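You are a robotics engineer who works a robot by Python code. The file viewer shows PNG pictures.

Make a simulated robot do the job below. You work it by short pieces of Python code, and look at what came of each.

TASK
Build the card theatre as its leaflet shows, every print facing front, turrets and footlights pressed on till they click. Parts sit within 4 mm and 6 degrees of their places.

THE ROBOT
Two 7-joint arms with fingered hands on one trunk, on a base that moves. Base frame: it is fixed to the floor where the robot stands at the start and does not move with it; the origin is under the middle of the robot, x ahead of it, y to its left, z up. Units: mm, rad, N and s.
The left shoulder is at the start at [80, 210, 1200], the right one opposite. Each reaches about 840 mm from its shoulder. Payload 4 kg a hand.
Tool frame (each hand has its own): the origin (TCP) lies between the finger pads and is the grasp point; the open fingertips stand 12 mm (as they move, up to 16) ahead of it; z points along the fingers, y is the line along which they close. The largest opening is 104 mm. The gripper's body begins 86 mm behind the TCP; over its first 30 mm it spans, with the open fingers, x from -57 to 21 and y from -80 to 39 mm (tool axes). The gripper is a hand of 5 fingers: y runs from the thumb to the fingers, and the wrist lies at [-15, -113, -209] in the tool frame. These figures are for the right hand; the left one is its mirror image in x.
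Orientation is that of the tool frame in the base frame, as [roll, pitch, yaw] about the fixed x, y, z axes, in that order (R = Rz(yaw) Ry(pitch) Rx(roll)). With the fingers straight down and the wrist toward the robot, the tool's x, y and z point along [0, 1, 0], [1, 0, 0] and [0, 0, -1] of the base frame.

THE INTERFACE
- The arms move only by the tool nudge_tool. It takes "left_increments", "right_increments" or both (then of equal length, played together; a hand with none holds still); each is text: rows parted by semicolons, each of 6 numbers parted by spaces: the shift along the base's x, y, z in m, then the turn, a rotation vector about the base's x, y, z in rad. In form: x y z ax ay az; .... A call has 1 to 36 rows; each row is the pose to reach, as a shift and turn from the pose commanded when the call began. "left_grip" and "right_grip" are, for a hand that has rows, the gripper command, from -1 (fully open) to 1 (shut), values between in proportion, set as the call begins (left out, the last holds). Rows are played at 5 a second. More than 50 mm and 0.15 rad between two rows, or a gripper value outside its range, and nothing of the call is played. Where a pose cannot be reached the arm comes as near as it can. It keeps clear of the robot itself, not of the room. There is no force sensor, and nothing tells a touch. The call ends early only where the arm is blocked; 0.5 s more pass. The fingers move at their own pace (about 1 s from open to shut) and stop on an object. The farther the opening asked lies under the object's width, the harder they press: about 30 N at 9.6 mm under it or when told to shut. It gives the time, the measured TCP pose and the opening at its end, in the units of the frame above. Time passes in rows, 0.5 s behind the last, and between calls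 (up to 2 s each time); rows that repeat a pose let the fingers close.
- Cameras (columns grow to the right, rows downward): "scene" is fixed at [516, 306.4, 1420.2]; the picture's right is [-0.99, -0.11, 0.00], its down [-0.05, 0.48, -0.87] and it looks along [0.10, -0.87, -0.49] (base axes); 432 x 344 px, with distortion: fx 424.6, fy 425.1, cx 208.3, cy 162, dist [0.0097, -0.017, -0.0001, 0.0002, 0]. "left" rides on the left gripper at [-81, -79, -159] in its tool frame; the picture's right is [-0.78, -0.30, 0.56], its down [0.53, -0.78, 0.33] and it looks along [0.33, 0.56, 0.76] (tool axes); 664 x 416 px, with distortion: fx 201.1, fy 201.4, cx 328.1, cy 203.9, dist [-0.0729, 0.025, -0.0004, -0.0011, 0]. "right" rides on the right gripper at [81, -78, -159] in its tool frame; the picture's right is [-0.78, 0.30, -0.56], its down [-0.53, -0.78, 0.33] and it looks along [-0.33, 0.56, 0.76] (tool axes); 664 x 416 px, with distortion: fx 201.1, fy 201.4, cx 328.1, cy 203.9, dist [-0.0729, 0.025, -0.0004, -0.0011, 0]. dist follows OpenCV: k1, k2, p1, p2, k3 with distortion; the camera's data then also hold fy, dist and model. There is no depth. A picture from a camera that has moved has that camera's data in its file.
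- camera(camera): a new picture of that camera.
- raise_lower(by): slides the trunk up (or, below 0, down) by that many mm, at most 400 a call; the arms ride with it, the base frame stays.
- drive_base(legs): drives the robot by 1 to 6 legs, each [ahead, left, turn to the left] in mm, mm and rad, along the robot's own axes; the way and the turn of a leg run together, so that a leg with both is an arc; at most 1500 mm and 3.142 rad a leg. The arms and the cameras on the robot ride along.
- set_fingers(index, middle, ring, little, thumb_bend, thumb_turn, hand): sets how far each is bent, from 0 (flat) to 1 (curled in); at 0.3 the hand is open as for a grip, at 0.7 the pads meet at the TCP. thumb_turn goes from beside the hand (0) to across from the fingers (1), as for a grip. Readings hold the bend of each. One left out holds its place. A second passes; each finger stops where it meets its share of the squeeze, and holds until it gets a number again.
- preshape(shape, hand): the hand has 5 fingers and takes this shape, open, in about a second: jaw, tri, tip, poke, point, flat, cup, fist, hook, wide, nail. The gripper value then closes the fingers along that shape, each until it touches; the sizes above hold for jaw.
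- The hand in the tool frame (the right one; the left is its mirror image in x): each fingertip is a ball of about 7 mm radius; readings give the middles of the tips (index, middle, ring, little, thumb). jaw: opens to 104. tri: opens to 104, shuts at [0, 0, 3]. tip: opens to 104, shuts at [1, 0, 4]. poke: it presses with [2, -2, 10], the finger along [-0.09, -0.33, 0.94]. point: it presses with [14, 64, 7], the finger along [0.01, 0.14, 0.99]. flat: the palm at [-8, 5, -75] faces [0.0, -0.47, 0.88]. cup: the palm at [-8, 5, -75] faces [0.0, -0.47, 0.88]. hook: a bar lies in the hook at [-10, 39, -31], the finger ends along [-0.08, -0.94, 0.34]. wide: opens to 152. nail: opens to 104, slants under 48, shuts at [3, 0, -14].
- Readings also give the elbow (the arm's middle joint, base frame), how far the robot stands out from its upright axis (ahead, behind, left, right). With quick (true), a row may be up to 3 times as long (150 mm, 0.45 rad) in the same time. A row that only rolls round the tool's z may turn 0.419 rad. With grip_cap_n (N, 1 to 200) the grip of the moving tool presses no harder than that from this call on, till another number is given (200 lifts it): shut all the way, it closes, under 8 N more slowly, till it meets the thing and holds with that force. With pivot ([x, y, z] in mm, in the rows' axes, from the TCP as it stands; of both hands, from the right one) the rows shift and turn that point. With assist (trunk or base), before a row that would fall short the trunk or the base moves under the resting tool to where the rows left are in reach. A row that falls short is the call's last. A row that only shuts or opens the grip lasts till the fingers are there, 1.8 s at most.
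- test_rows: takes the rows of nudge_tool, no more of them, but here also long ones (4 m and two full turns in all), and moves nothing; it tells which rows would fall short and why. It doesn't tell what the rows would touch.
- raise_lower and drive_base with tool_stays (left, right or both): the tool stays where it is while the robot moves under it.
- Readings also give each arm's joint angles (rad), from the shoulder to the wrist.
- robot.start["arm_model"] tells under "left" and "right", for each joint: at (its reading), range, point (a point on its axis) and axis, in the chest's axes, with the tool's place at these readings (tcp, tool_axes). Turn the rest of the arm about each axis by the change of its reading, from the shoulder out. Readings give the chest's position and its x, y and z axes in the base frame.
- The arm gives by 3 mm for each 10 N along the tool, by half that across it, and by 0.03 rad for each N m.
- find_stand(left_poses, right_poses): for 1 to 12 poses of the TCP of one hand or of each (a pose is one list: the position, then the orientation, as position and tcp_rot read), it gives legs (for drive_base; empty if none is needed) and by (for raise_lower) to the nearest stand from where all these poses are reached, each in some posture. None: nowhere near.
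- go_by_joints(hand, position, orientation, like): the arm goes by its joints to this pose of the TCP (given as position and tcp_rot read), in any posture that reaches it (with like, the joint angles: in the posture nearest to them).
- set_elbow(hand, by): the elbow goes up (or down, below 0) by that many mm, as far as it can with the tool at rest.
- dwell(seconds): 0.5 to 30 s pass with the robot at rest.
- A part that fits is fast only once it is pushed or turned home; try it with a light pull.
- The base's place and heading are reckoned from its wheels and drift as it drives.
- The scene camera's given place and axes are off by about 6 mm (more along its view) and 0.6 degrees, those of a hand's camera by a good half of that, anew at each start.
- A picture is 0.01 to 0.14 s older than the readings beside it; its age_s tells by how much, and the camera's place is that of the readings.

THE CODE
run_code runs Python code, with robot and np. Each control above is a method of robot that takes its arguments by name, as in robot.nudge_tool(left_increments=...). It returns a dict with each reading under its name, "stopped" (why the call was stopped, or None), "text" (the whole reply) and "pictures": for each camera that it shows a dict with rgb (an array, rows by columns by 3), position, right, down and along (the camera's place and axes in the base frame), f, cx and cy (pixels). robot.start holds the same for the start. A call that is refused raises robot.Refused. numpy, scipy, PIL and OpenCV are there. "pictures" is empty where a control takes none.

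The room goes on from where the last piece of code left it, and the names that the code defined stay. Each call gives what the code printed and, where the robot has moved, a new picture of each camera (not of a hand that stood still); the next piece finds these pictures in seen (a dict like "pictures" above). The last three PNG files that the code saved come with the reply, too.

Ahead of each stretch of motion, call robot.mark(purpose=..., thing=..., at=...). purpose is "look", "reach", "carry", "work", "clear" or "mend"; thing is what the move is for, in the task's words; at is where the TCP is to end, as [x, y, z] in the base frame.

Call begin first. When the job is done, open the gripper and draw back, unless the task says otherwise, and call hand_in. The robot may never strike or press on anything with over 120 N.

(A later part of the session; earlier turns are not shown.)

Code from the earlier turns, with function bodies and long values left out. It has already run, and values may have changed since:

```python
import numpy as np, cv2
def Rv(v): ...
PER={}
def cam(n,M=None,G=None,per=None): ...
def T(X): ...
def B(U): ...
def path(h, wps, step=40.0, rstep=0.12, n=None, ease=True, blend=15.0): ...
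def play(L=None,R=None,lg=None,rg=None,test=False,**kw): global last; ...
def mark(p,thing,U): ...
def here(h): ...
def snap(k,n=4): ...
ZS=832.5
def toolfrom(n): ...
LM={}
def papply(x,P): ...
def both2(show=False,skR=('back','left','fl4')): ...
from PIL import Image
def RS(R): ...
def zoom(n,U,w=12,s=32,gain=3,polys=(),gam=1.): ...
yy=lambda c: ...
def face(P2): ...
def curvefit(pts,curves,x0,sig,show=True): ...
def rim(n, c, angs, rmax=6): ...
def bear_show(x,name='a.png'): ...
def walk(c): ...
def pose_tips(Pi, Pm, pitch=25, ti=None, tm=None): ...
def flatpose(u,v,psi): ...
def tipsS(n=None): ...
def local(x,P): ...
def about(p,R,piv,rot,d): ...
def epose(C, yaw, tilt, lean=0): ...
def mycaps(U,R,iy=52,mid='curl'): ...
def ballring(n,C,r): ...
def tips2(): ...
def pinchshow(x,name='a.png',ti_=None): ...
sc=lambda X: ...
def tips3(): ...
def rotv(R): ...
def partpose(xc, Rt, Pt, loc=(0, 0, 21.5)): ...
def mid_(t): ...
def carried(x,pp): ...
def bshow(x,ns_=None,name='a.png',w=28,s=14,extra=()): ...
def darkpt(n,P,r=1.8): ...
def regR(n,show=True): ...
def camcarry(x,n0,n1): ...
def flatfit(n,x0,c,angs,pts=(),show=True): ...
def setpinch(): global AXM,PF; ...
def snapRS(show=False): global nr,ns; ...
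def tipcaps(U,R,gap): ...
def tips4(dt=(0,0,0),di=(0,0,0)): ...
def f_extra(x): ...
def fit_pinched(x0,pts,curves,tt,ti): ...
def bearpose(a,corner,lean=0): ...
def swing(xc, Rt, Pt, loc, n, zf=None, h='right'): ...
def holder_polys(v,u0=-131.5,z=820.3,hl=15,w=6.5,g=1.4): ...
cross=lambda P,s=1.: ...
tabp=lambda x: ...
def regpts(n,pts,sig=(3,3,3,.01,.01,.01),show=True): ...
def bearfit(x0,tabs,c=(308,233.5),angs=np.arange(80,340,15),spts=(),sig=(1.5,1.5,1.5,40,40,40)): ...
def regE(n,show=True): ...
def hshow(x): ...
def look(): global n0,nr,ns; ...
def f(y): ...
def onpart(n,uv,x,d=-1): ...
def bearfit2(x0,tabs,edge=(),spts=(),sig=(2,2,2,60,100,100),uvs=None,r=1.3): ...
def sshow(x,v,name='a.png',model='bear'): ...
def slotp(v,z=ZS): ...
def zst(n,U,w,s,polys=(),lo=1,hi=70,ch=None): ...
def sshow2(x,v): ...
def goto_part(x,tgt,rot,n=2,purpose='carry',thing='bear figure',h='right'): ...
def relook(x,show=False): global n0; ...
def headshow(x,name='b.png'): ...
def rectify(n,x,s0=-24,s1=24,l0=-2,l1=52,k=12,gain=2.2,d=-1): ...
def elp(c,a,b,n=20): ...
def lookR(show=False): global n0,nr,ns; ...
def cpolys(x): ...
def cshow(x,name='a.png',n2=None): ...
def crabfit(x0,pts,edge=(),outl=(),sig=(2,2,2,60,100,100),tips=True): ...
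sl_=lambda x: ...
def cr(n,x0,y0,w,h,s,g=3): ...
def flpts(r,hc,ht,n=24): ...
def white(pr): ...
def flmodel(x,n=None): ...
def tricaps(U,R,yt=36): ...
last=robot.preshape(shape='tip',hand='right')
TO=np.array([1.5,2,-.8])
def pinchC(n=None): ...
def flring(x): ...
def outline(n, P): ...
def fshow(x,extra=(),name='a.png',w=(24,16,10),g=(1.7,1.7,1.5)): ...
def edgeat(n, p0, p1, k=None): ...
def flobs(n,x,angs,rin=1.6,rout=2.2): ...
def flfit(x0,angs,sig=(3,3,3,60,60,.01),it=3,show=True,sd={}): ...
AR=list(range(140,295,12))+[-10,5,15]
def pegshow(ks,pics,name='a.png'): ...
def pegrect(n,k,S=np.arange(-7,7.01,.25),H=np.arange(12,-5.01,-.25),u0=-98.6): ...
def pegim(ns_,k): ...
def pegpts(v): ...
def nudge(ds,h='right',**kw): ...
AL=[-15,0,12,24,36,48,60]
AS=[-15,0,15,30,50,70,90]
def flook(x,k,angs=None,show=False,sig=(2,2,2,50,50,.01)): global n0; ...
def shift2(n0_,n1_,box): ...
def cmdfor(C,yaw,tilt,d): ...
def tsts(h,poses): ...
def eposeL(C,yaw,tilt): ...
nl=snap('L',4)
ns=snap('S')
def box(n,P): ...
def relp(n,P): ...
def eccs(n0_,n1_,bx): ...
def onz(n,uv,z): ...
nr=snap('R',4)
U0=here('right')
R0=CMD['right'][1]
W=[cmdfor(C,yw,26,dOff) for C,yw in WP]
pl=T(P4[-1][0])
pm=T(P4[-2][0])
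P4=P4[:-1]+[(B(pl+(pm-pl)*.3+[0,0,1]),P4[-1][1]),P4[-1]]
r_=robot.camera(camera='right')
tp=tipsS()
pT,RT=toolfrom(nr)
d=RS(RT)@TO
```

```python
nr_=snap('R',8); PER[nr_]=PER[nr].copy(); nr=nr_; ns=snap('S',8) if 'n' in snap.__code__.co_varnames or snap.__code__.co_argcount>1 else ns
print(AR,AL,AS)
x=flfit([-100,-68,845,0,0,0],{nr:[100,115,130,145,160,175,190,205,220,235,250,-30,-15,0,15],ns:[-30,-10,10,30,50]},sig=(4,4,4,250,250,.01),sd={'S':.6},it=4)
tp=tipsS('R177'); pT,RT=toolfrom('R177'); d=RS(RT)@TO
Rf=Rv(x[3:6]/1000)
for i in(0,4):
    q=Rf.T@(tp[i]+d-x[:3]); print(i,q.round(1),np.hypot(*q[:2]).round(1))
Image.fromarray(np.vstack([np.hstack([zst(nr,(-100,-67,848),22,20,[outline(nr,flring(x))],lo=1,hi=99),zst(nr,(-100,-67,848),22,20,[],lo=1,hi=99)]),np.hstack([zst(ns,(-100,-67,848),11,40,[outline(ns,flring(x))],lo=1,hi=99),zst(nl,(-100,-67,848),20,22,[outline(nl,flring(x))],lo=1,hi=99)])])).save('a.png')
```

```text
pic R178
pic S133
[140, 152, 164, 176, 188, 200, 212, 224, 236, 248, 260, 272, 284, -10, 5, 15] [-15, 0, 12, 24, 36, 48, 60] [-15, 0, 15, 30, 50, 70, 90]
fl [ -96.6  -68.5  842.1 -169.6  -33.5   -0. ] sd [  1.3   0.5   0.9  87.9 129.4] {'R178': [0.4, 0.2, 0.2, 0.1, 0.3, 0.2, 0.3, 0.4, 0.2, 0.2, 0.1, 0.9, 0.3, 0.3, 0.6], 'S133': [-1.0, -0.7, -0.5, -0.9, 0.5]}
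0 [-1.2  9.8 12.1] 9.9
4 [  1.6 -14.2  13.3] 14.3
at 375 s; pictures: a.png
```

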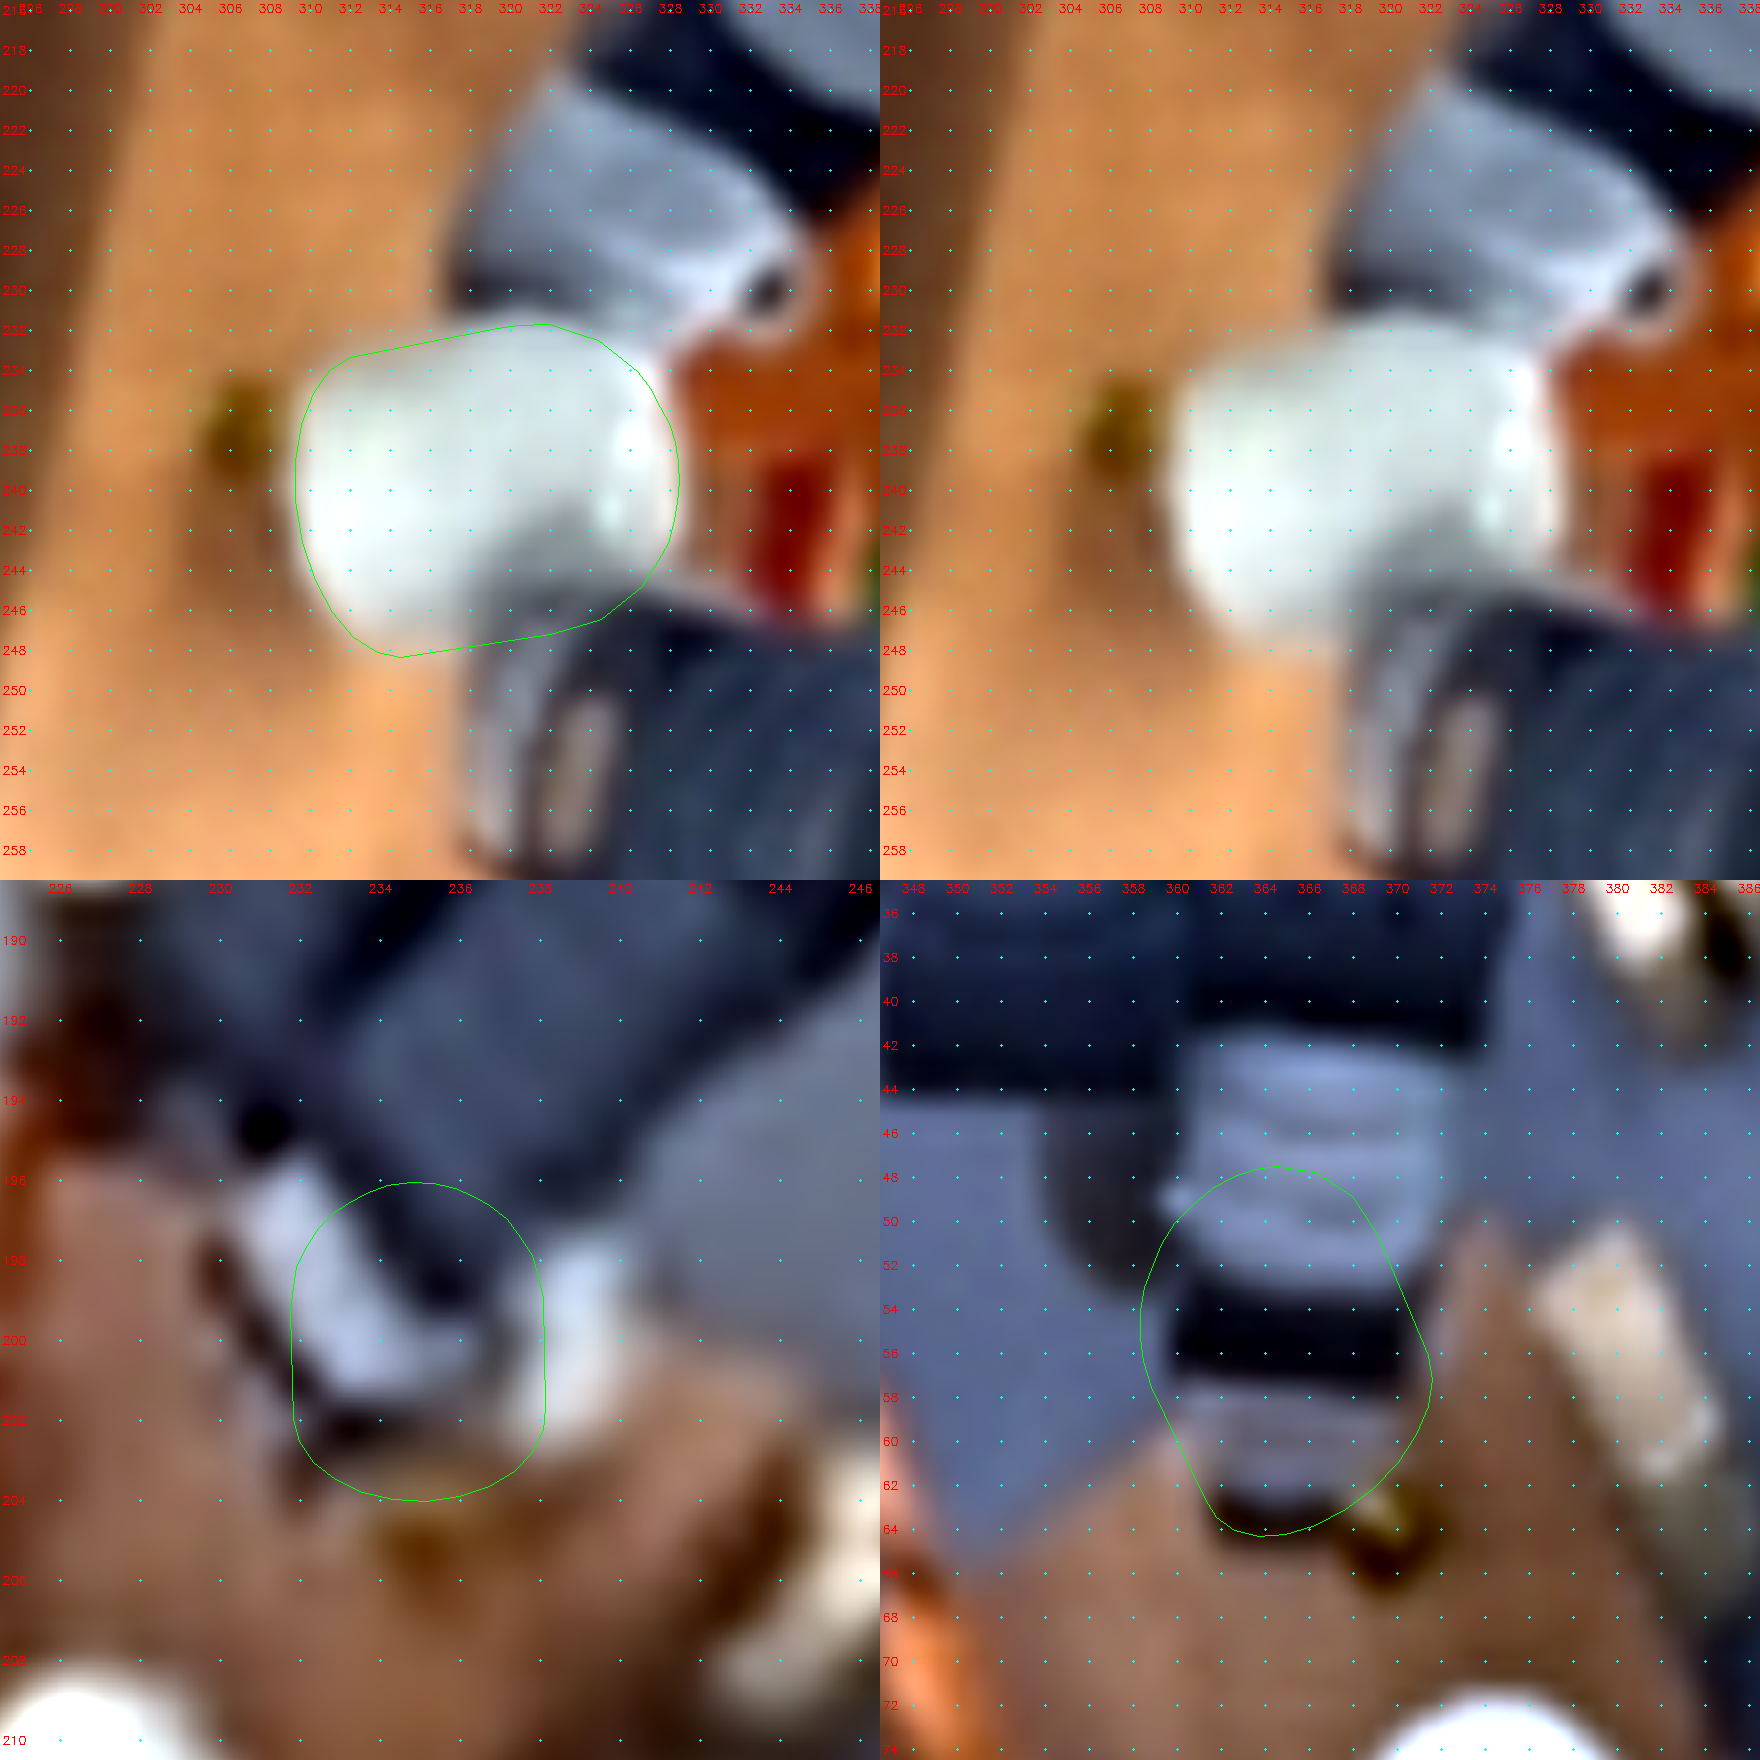

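```python
cp=T(cam(nr)['position']); dr=(cp-papply(x,(0,0,7))); dr/=np.linalg.norm(dr); print(dr.round(2))
ims=[]
for t in(3,6,9):
    xx=x.copy(); xx[:3]+=dr*t; Rf=Rv(xx[3:6]/1000)
    print(t,xx.round(1),[((q:=Rf.T@(tp[i]+d-xx[:3])).round(1),np.hypot(*q[:2]).round(1)) for i in(0,4)])
    ims.append(np.vstack([zst(ns,(-100,-67,848),11,28,[outline(ns,flring(xx))],lo=1,hi=99)[:616,:616],zst(nl,(-100,-67,848),14,22,[outline(nl,flring(xx))],lo=1,hi=99)[:616,:616]]))
Image.fromarray(np.hstack(ims)).save('a.png')
Image.fromarray(np.hstack([cr(ns,215,175,45,45,20,2),cr(nl,345,30,45,45,20,2)])).save('b.png')
```

```text
[-0.79 -0.21  0.57]
3 [ -99.   -69.2  843.8 -169.6  -33.5   -0. ] [(array([ 1.1, 10.8, 10.5]), np.float64(10.8)), (array([  4. , -13.2,  11.7]), np.float64(13.8))]
6 [-101.4  -69.8  845.5 -169.6  -33.5   -0. ] [(array([ 3.5, 11.7,  8.8]), np.float64(12.2)), (array([  6.3, -12.3,  10. ]), np.float64(13.8))]
9 [-103.8  -70.4  847.2 -169.6  -33.5   -0. ] [(array([ 5.8, 12.6,  7.1]), np.float64(13.9)), (array([  8.6, -11.4,   8.4]), np.float64(14.3))]
at 375 s; pictures: a.png, b.png
```

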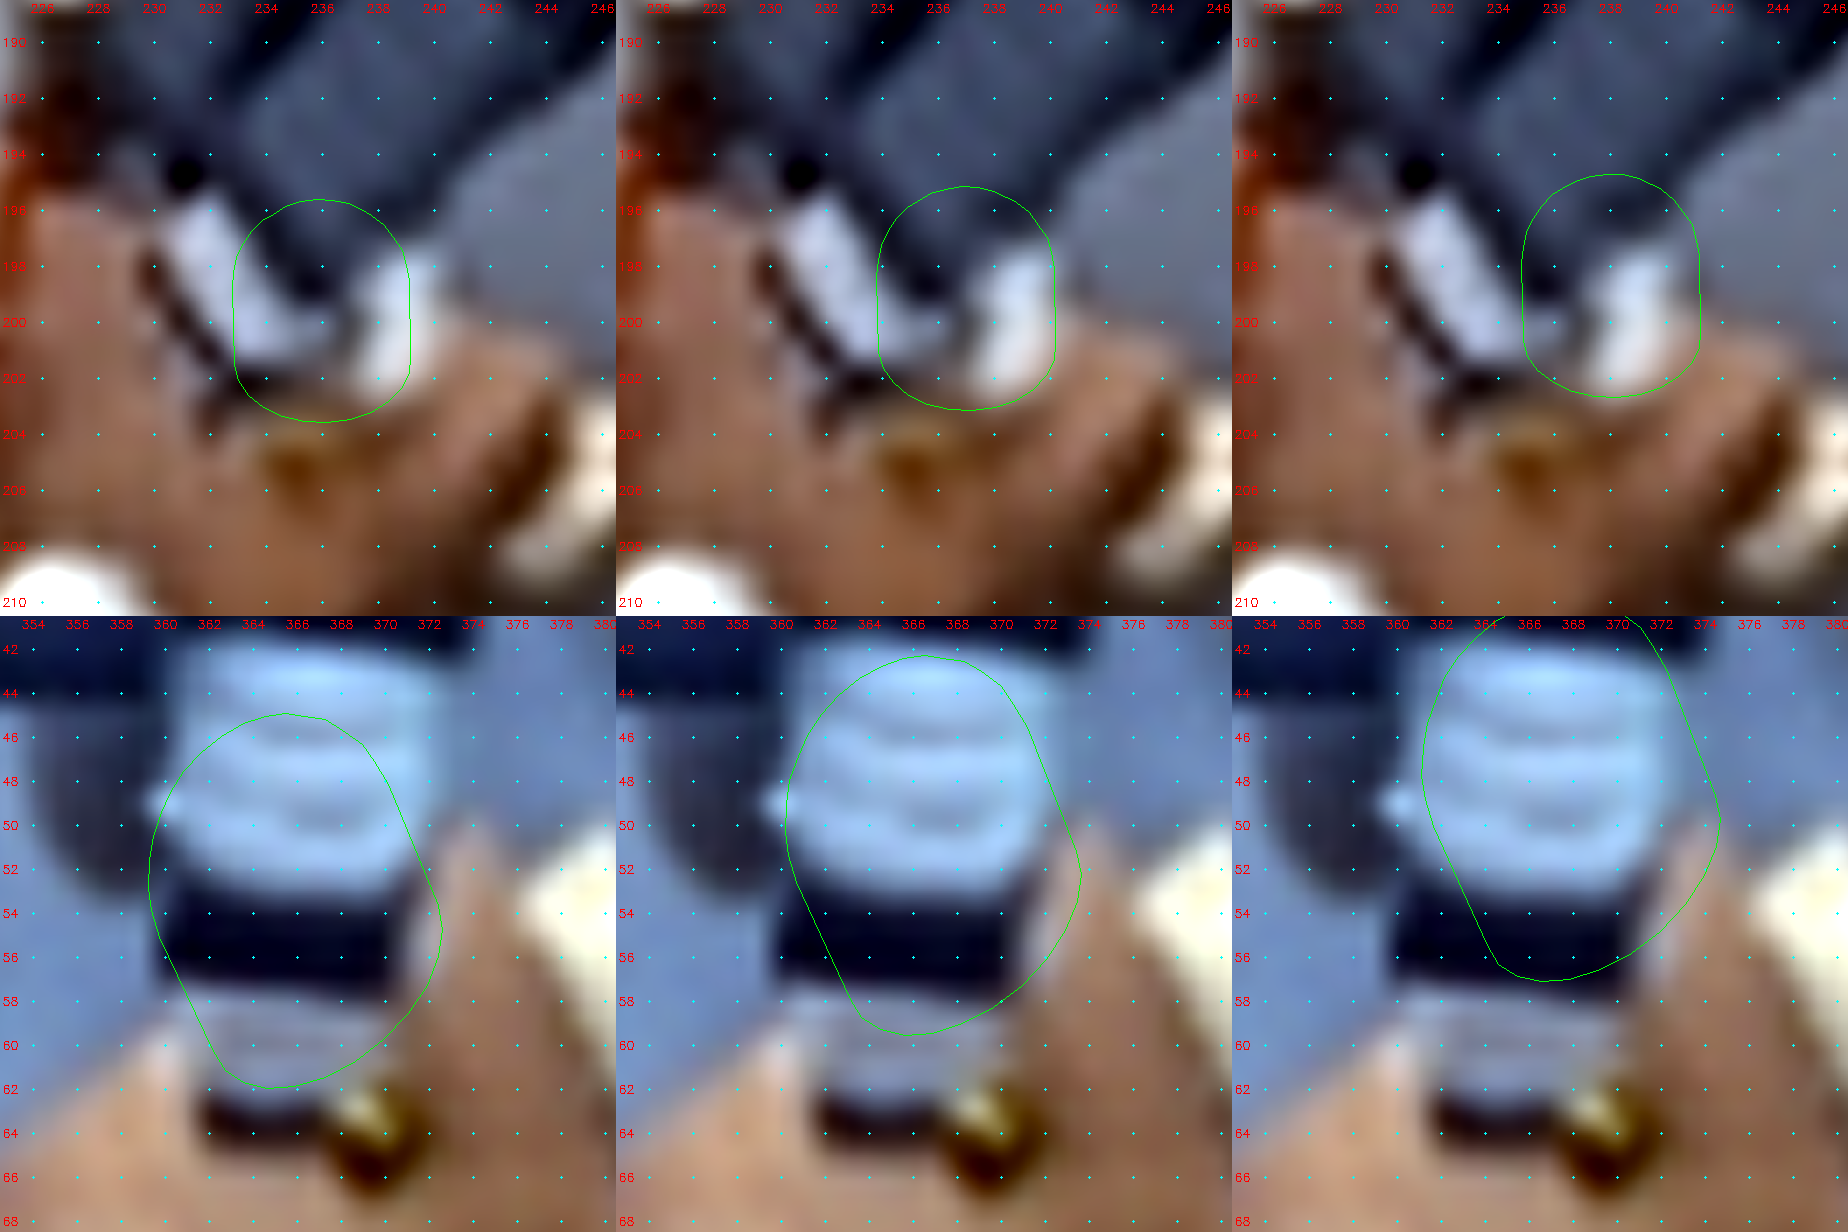

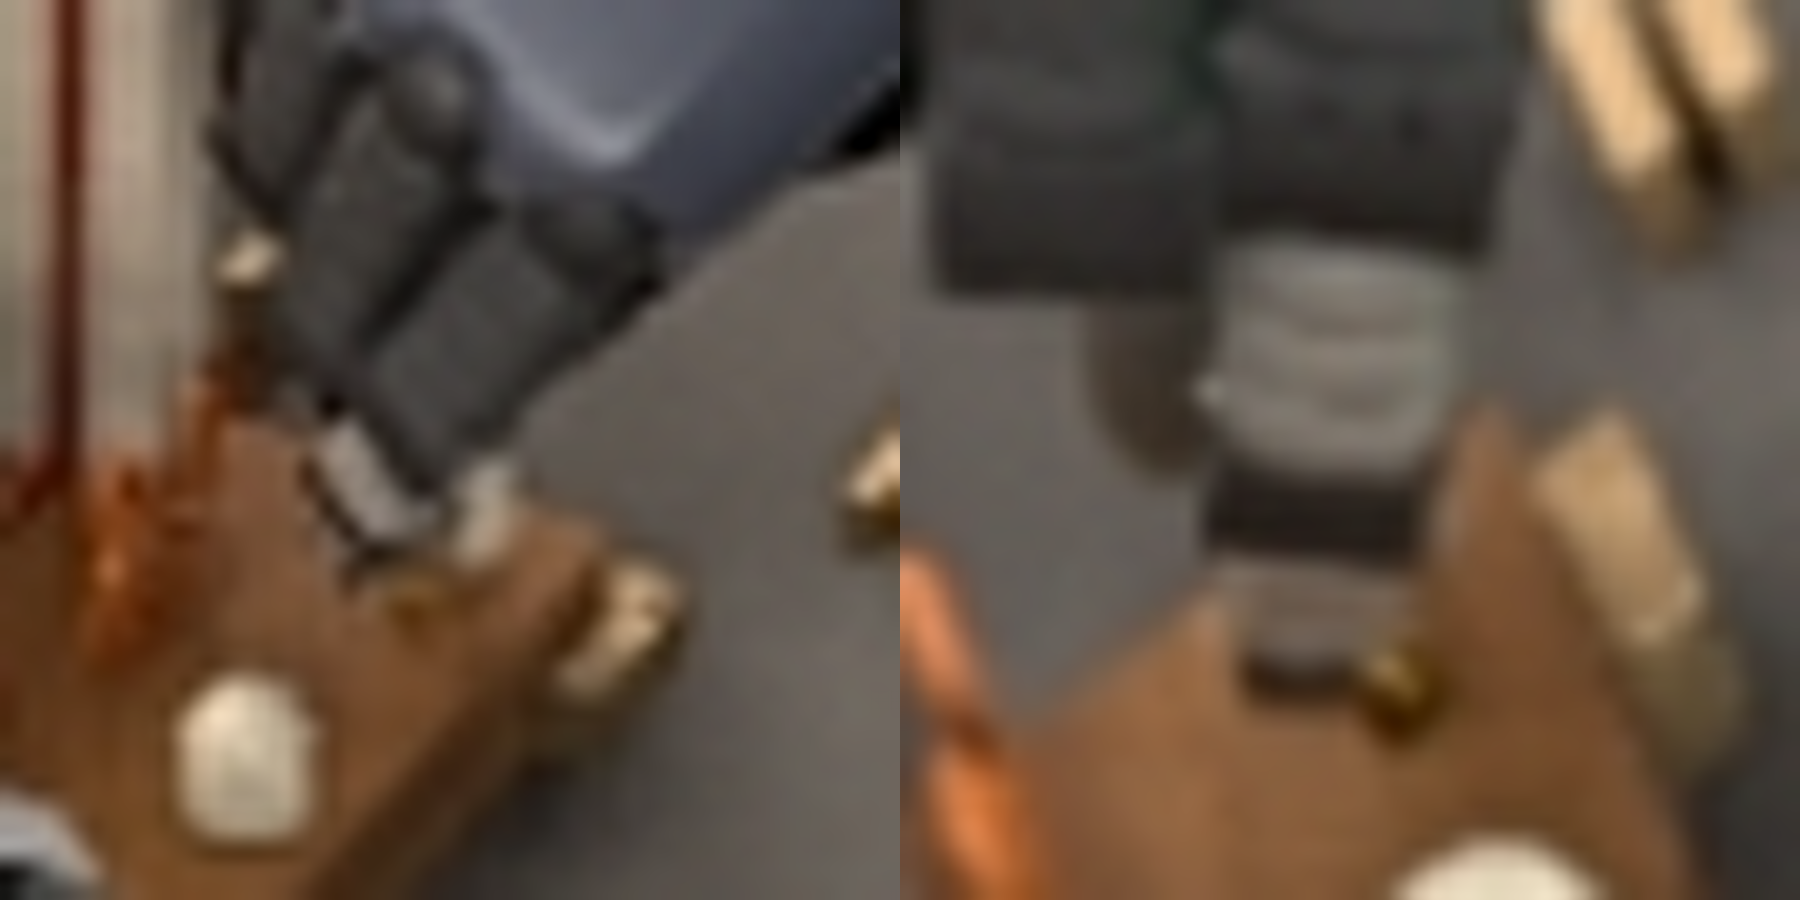

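```python
x[:3]+=dr*5.5
mark('carry','footlight',here('right')+[4,2.3,-1.5])
nudge([(4,2.3,-1.5)],grip_cap_n=7)
print(last['right_fingertips'][0],last['right_fingertips'][4])
n0=nr; both2(True); xc=camcarry(x,n0,nr); print(xc.round(1))
def tri3(xs,name='a.png'):
    U=papply(xs,(0,0,5)); E=pegpts(pgv)
    Image.fromarray(np.vstack([np.hstack([zst(n,U,w,s,P,lo=1,hi=99)[:620,:620] for n,w,s in((nr,20,16),(ns,10,31),(nl,14,23))]) for P_ in(0,1) for P in [None]][:0]+[np.hstack([zst(n,U,w,s,[outline(n,flring(xs)),outline(n,E)] if k else [],lo=1,hi=99)[:620,:620] for n,w,s in((nr,20,16),(ns,10,31),(nl,14,23))]) for k in(0,1)])).save(name)
def tri3(xs,name='a.png',hand=None):
    U=papply(xs,(0,0,5)); E=pegpts(pgv); a_,b_=(nr,nl) if hand is None else (nl,nr)
    Image.fromarray(np.vstack([np.hstack([zst(n,U,w,s,[outline(n,flring(xs)),outline(n,E)] if k else [],lo=1,hi=99)[:620,:620] for n,w,s in((a_,20,16),(ns,10,31),(b_,14,23))]) for k in(0,1)])).save(name)
pgv=-65.8; tri3(xc)
```

```text
t 376.0 chest z 1289.3
right at [-96.23 -65.32 853.  ] off [-1.1   1.4   2.75] rot off [-5.91  2.27  0.48] gap 7.1 q [-0.04 -0.27 -0.17  1.91 -2.7   1.02  1.74] elb [-494. -217. 1006.]
[0.1, 9.6, 4.4] [-6.6, -12.0, 2.5]
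pic L150
pic R179
pic S134
L150 per [ 0.56 -0.79 -0.52  1.69  1.53 -0.8 ] fl1:2/0.9 fl2:2/0.4 peg1:2/0.2 peg2:2/0.3 front:8/0.3 left:3/0.6
R179 per [ 2.02  1.45  0.5  -3.05  3.73 -0.58] fl1:2/1.7 fl2:2/0.8 peg1:2/0.1 peg2:2/0.4 front:8/0.3
[ -97.   -67.9  844.2 -167.7  -33.6   -0.9]
at 376 s; pictures: scene, right, a.png
```

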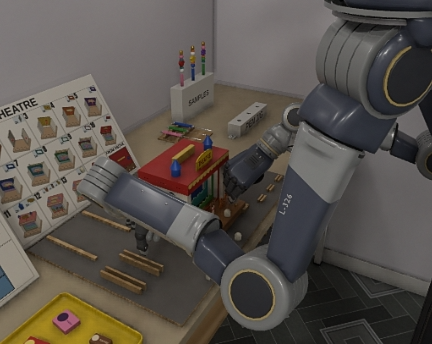

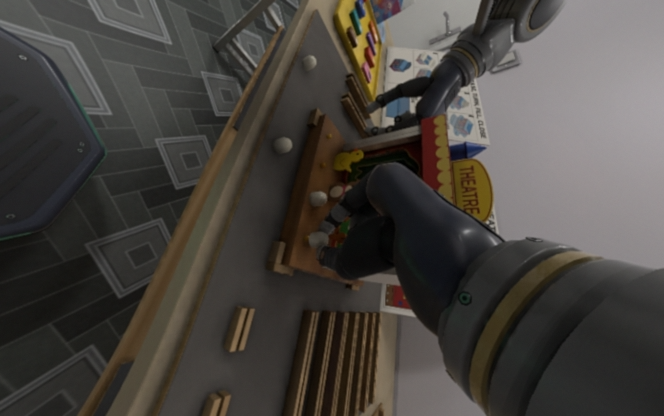

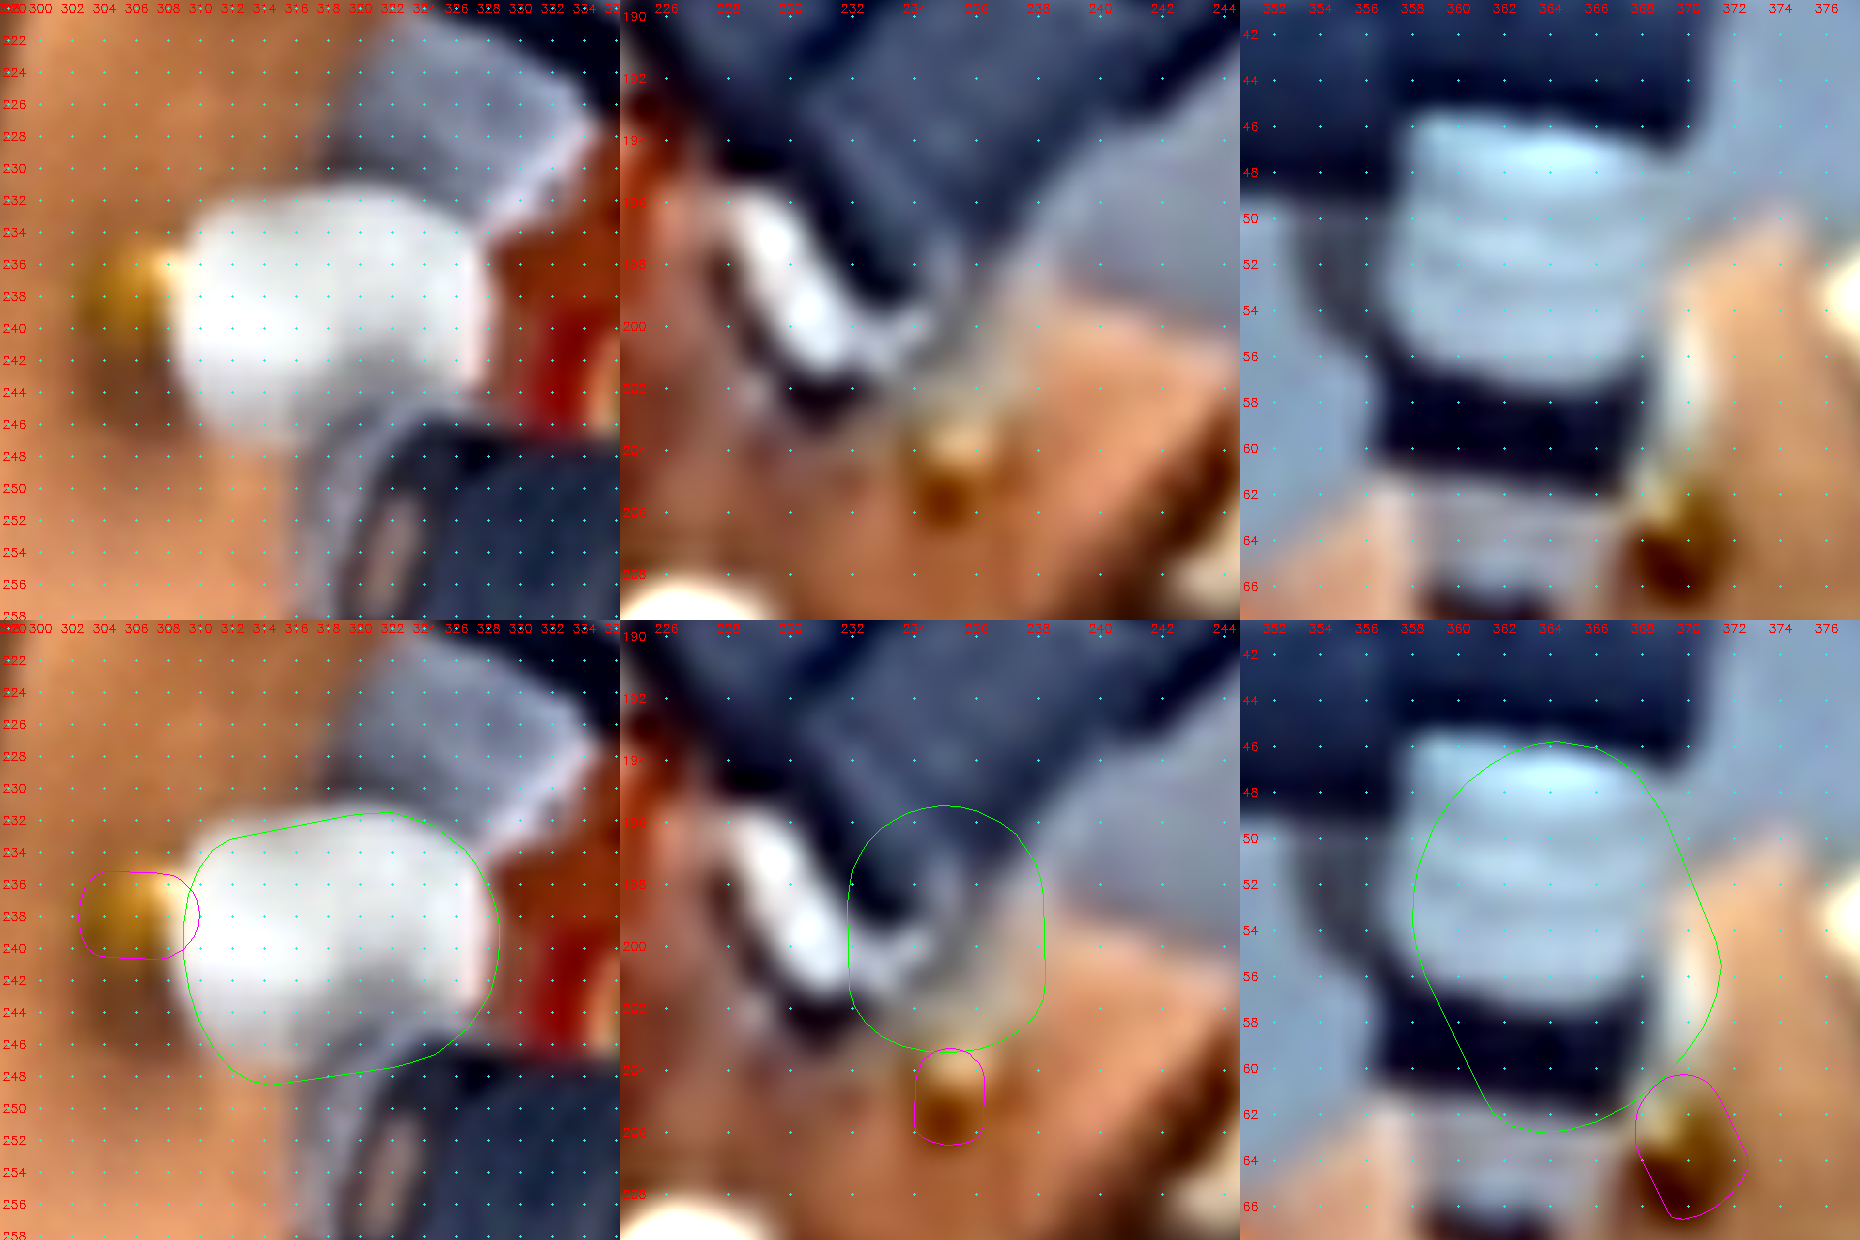

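```python
xs=xc+[-.3,.8,-.3,90,0,0]
ARf=[100,115,130,145,160,175,190,205,220,235,250,265,280,300,-30,-15,0,15]
x=flfit(xs,{nr:ARf,nl:[0,12,24,36,48],ns:[0,20,40,60]},sig=(2,2,2,120,120,.01),sd={'S':1.0},it=4)
print('off',(x[:3]-[-98.5,pgv,ZS]).round(1))
tri3(x)
```

```text
fl [ -96.4  -67.1  842.8 -127.2  -25.5   -0.9] sd [ 0.4  0.3  0.4 46.6 71.3] {'R179': [-0.1, 0.2, 0.2, 0.1, 0.2, 0.1, 0.4, 0.0, 0.1, 0.1, 0.1, 0.0, -0.1, -0.2, 0.3, 0.4, 0.3, 0.3], 'L150': [0.2, -0.2, -0.2, 0.1, 0.7], 'S134': [-0.9, -0.5, 0.0, -0.1]}
off [ 2.1 -1.3 10. ]
at 376 s; pictures: a.png
```

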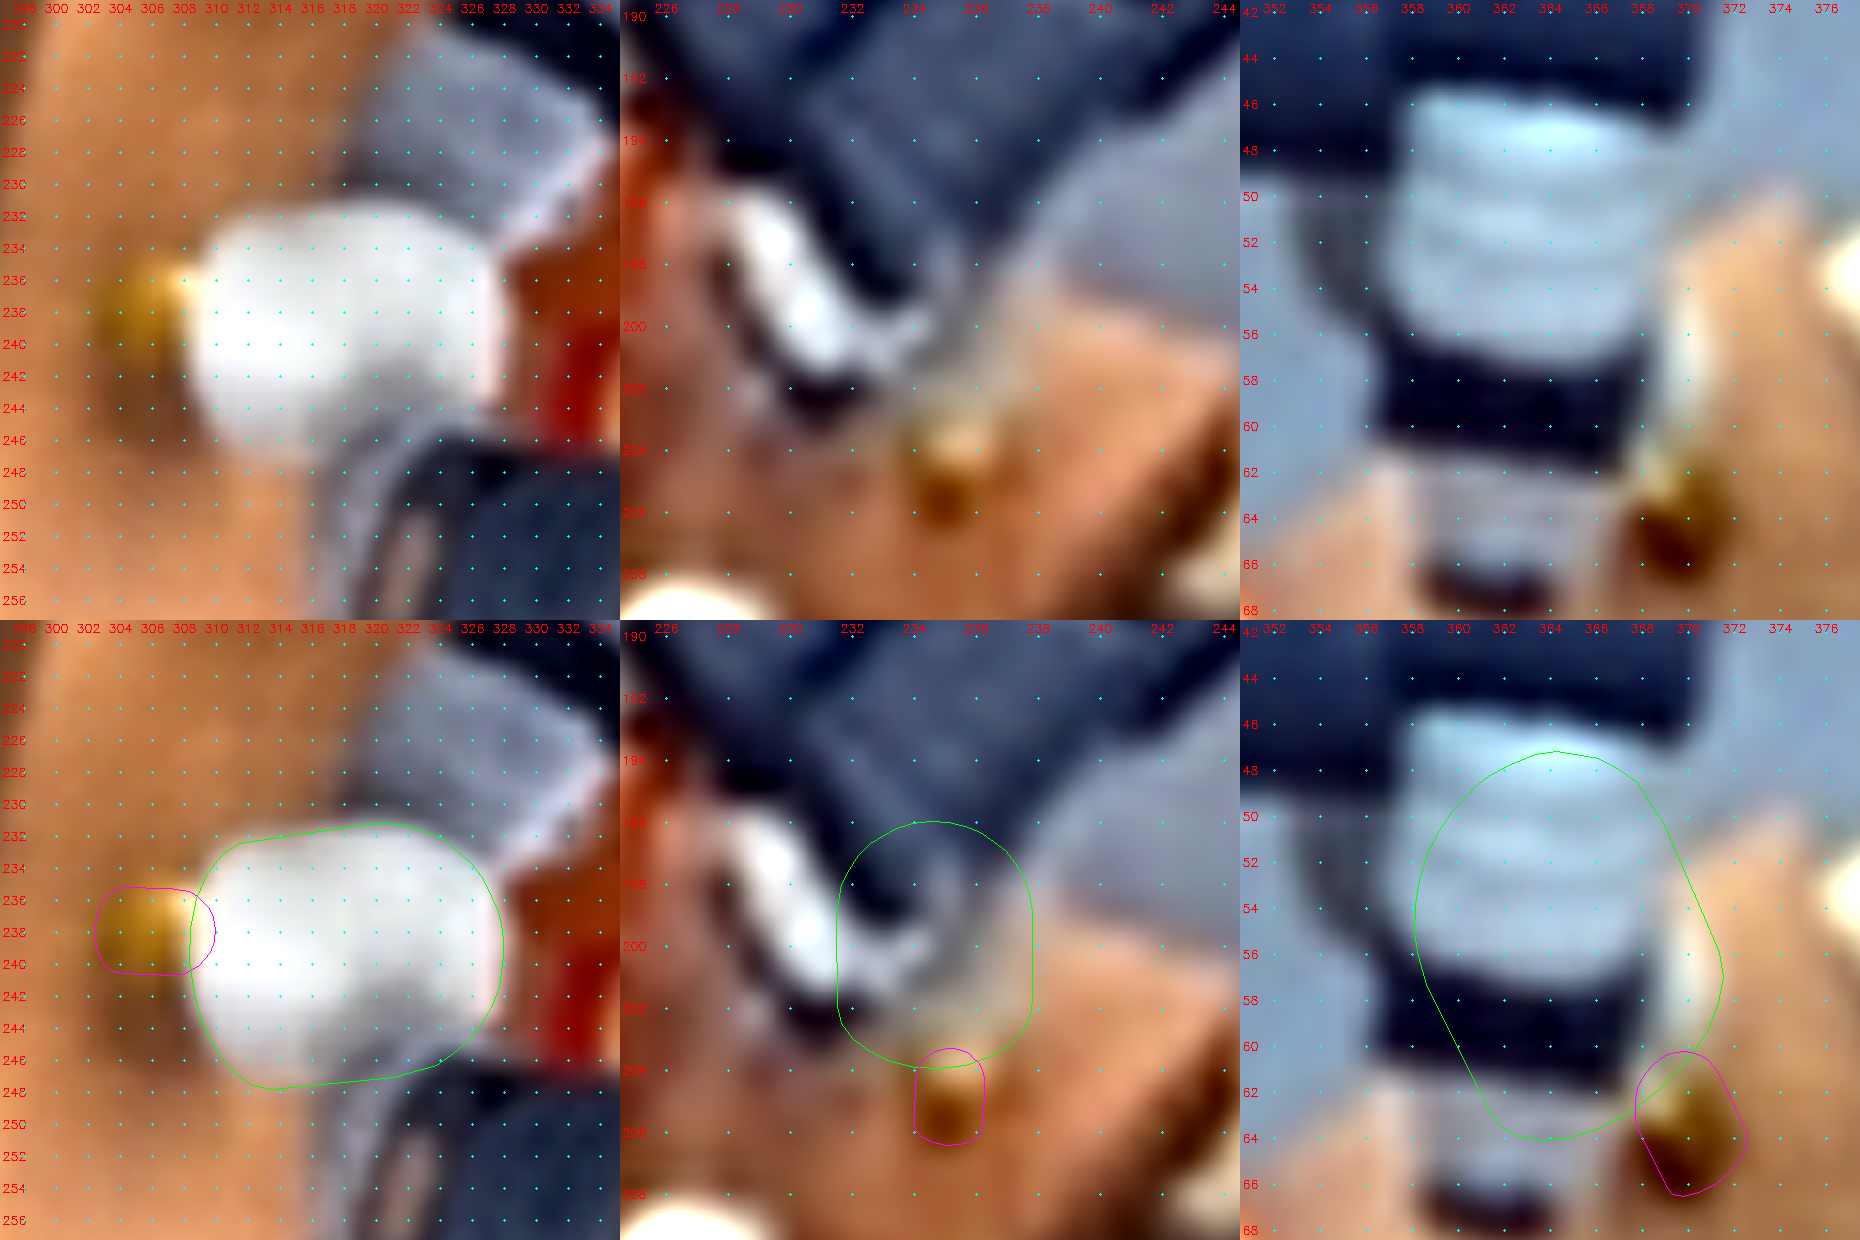

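```python
x=np.array([-96.8,-67.1,843.1,-100,-20,0.])
goto_part(x,(-98.5,-65.8,841.2),(-40,-20,0),n=1,thing='footlight')
print(last['right_fingertips'][0],last['right_fingertips'][4])
n0=nr; both2(True); xc=camcarry(x,n0,nr); print(xc.round(1))
x=flfit(xc,{nr:ARf,nl:[0,12,24,36],ns:[0,20,40]},sig=(1.5,1.5,1.5,80,80,.01),sd={'S':1.0},it=4)
print('off',(x[:3]-[-98.5,pgv,ZS]).round(1)); tri3(x)
```

```text
t 376.7 chest z 1289.3
right at [-97.76 -65.57 850.9 ] off [-0.94  0.45  2.47] rot off [-4.76  0.77 -2.56] gap 6.9 q [-0.03 -0.29 -0.14  1.9  -2.6   1.    1.67] elb [-499. -215. 1011.]
[1.3, 11.6, 4.3] [-2.9, -11.7, 3.2]
pic L151
pic R180
pic S135
L151 per [ 0.52 -0.94 -0.53  2.01  1.41 -0.63] fl1:2/0.9 fl2:2/0.3 peg1:2/0.2 peg2:2/0.3 front:8/0.3 left:2/0.4
R180 per [ 2.15  1.27  0.49 -2.79  4.12 -0.43] fl1:2/1.8 fl2:2/1.1 peg1:2/0.0 peg2:2/0.3 front:8/0.3
[-99.  -65.9 841.9 -41.9 -21.4  -0.8]
fl [-98.9 -63.9 840.3  37.3 -52.6  -0.8] sd [ 0.3  0.3  0.4 40.6 66.6] {'R180': [1.7, -0.1, 0.1, 0.1, 0.3, 0.2, 0.1, 0.2, 0.2, 0.2, 0.2, 0.1, -0.1, 0.0, 0.0, 0.4, 0.1, 0.5], 'L151': [-0.1, -0.1, -0.1, -0.0], 'S135': [0.1, 0.4, 0.3]}
off [-0.4  1.9  7.5]
at 377 s; pictures: scene, right, a.png
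```

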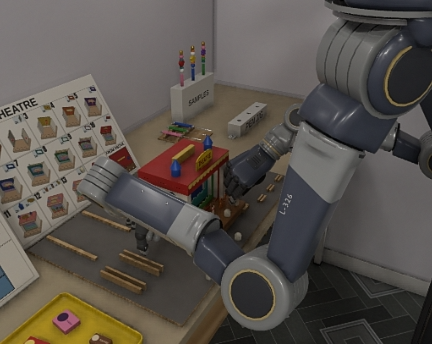

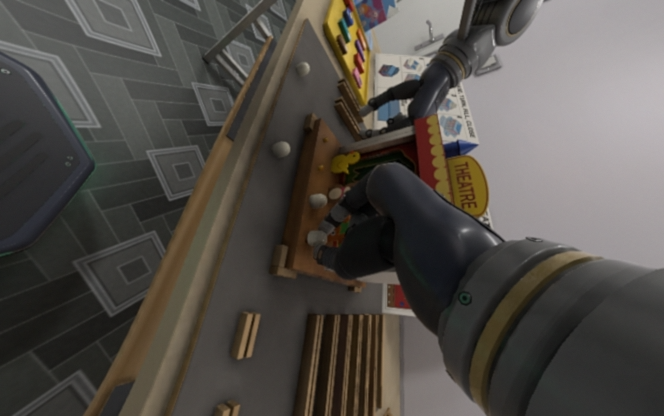

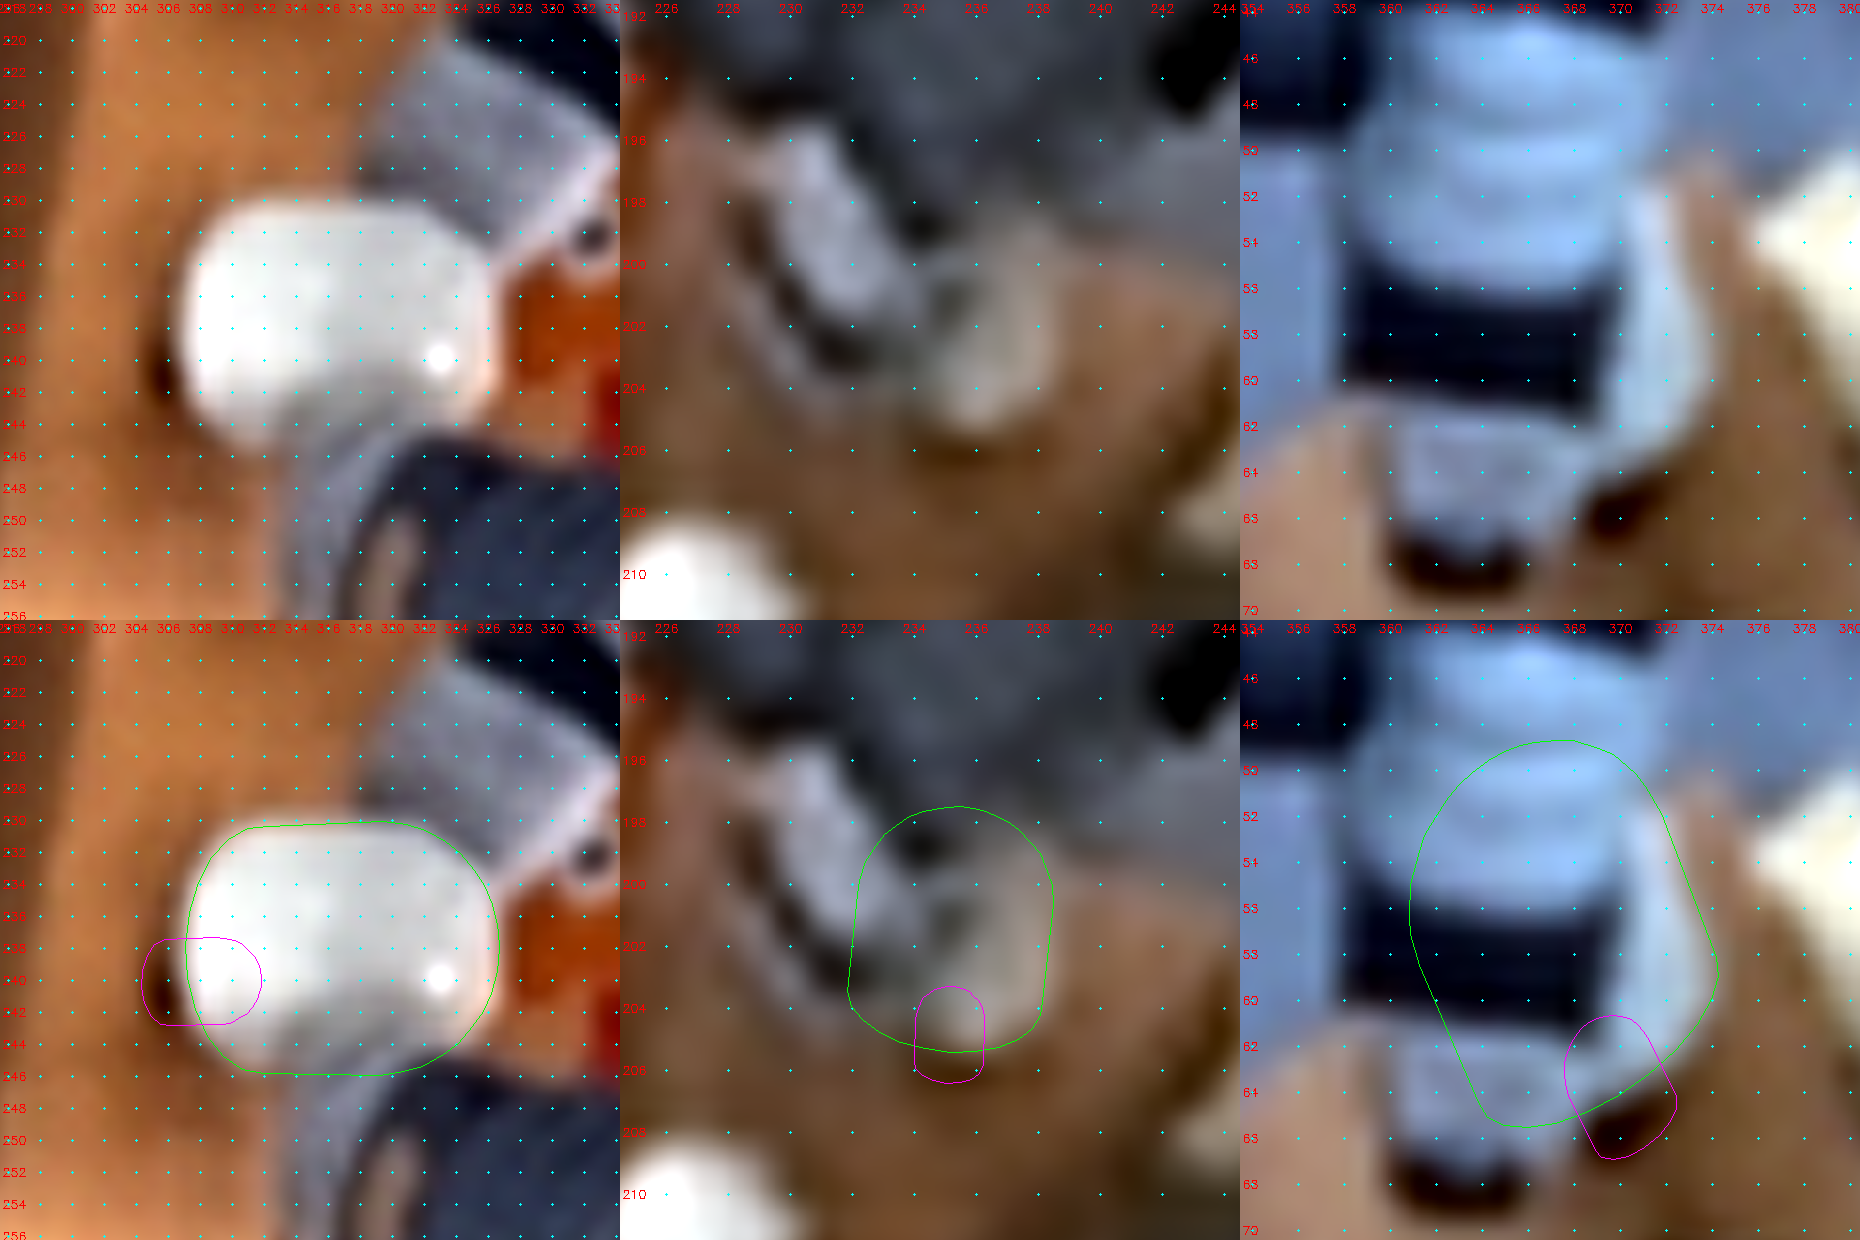

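```python
mark('carry','footlight',here('right')+[.6,-2.7,.3])
nudge([(0.6,-2.7,0.3)])
print(last['right_fingertips'][0],last['right_fingertips'][4])
n0=nr; both2(); xc=camcarry(x,n0,nr); print(xc.round(1))
x=flfit(xc,{nr:ARf[1:],nl:[0,12,24,36,48],ns:[0,20,40,60]},sig=(1.5,1.5,1.5,80,80,.01),sd={'S':1.0},it=4)
print('off',(x[:3]-[-98.5,pgv,ZS]).round(1)); tri3(x)
```

```text
t 377.4 chest z 1289.3
right at [-97.55 -68.   850.7 ] off [-1.32  0.72  1.97] rot off [-5.36  1.97 -1.98] gap 7.3 q [-0.02 -0.29 -0.13  1.9  -2.59  1.01  1.66] elb [-498. -218. 1009.]
[1.3, 11.6, 4.3] [-2.9, -11.7, 3.2]
pic L152
pic R181
pic S136
[-97.7 -65.9 839.9  38.  -53.1   1.8]
fl [ -98.   -65.5  839.7   27.2 -108.8    1.8] sd [ 0.3  0.3  0.4 39.4 74.5] {'R181': [0.4, 0.1, 0.1, 0.4, 0.1, 0.1, 0.2, 0.2, 0.1, 0.3, 0.2, 0.2, -0.4, 0.1, 0.3, 0.3, 0.1], 'L152': [-0.0, -0.2, -0.3, -0.1, -0.2], 'S136': [-0.2, 0.1, 0.1, -0.3]}
off [0.5 0.3 6.8]
at 377 s; pictures: scene, a.png
```

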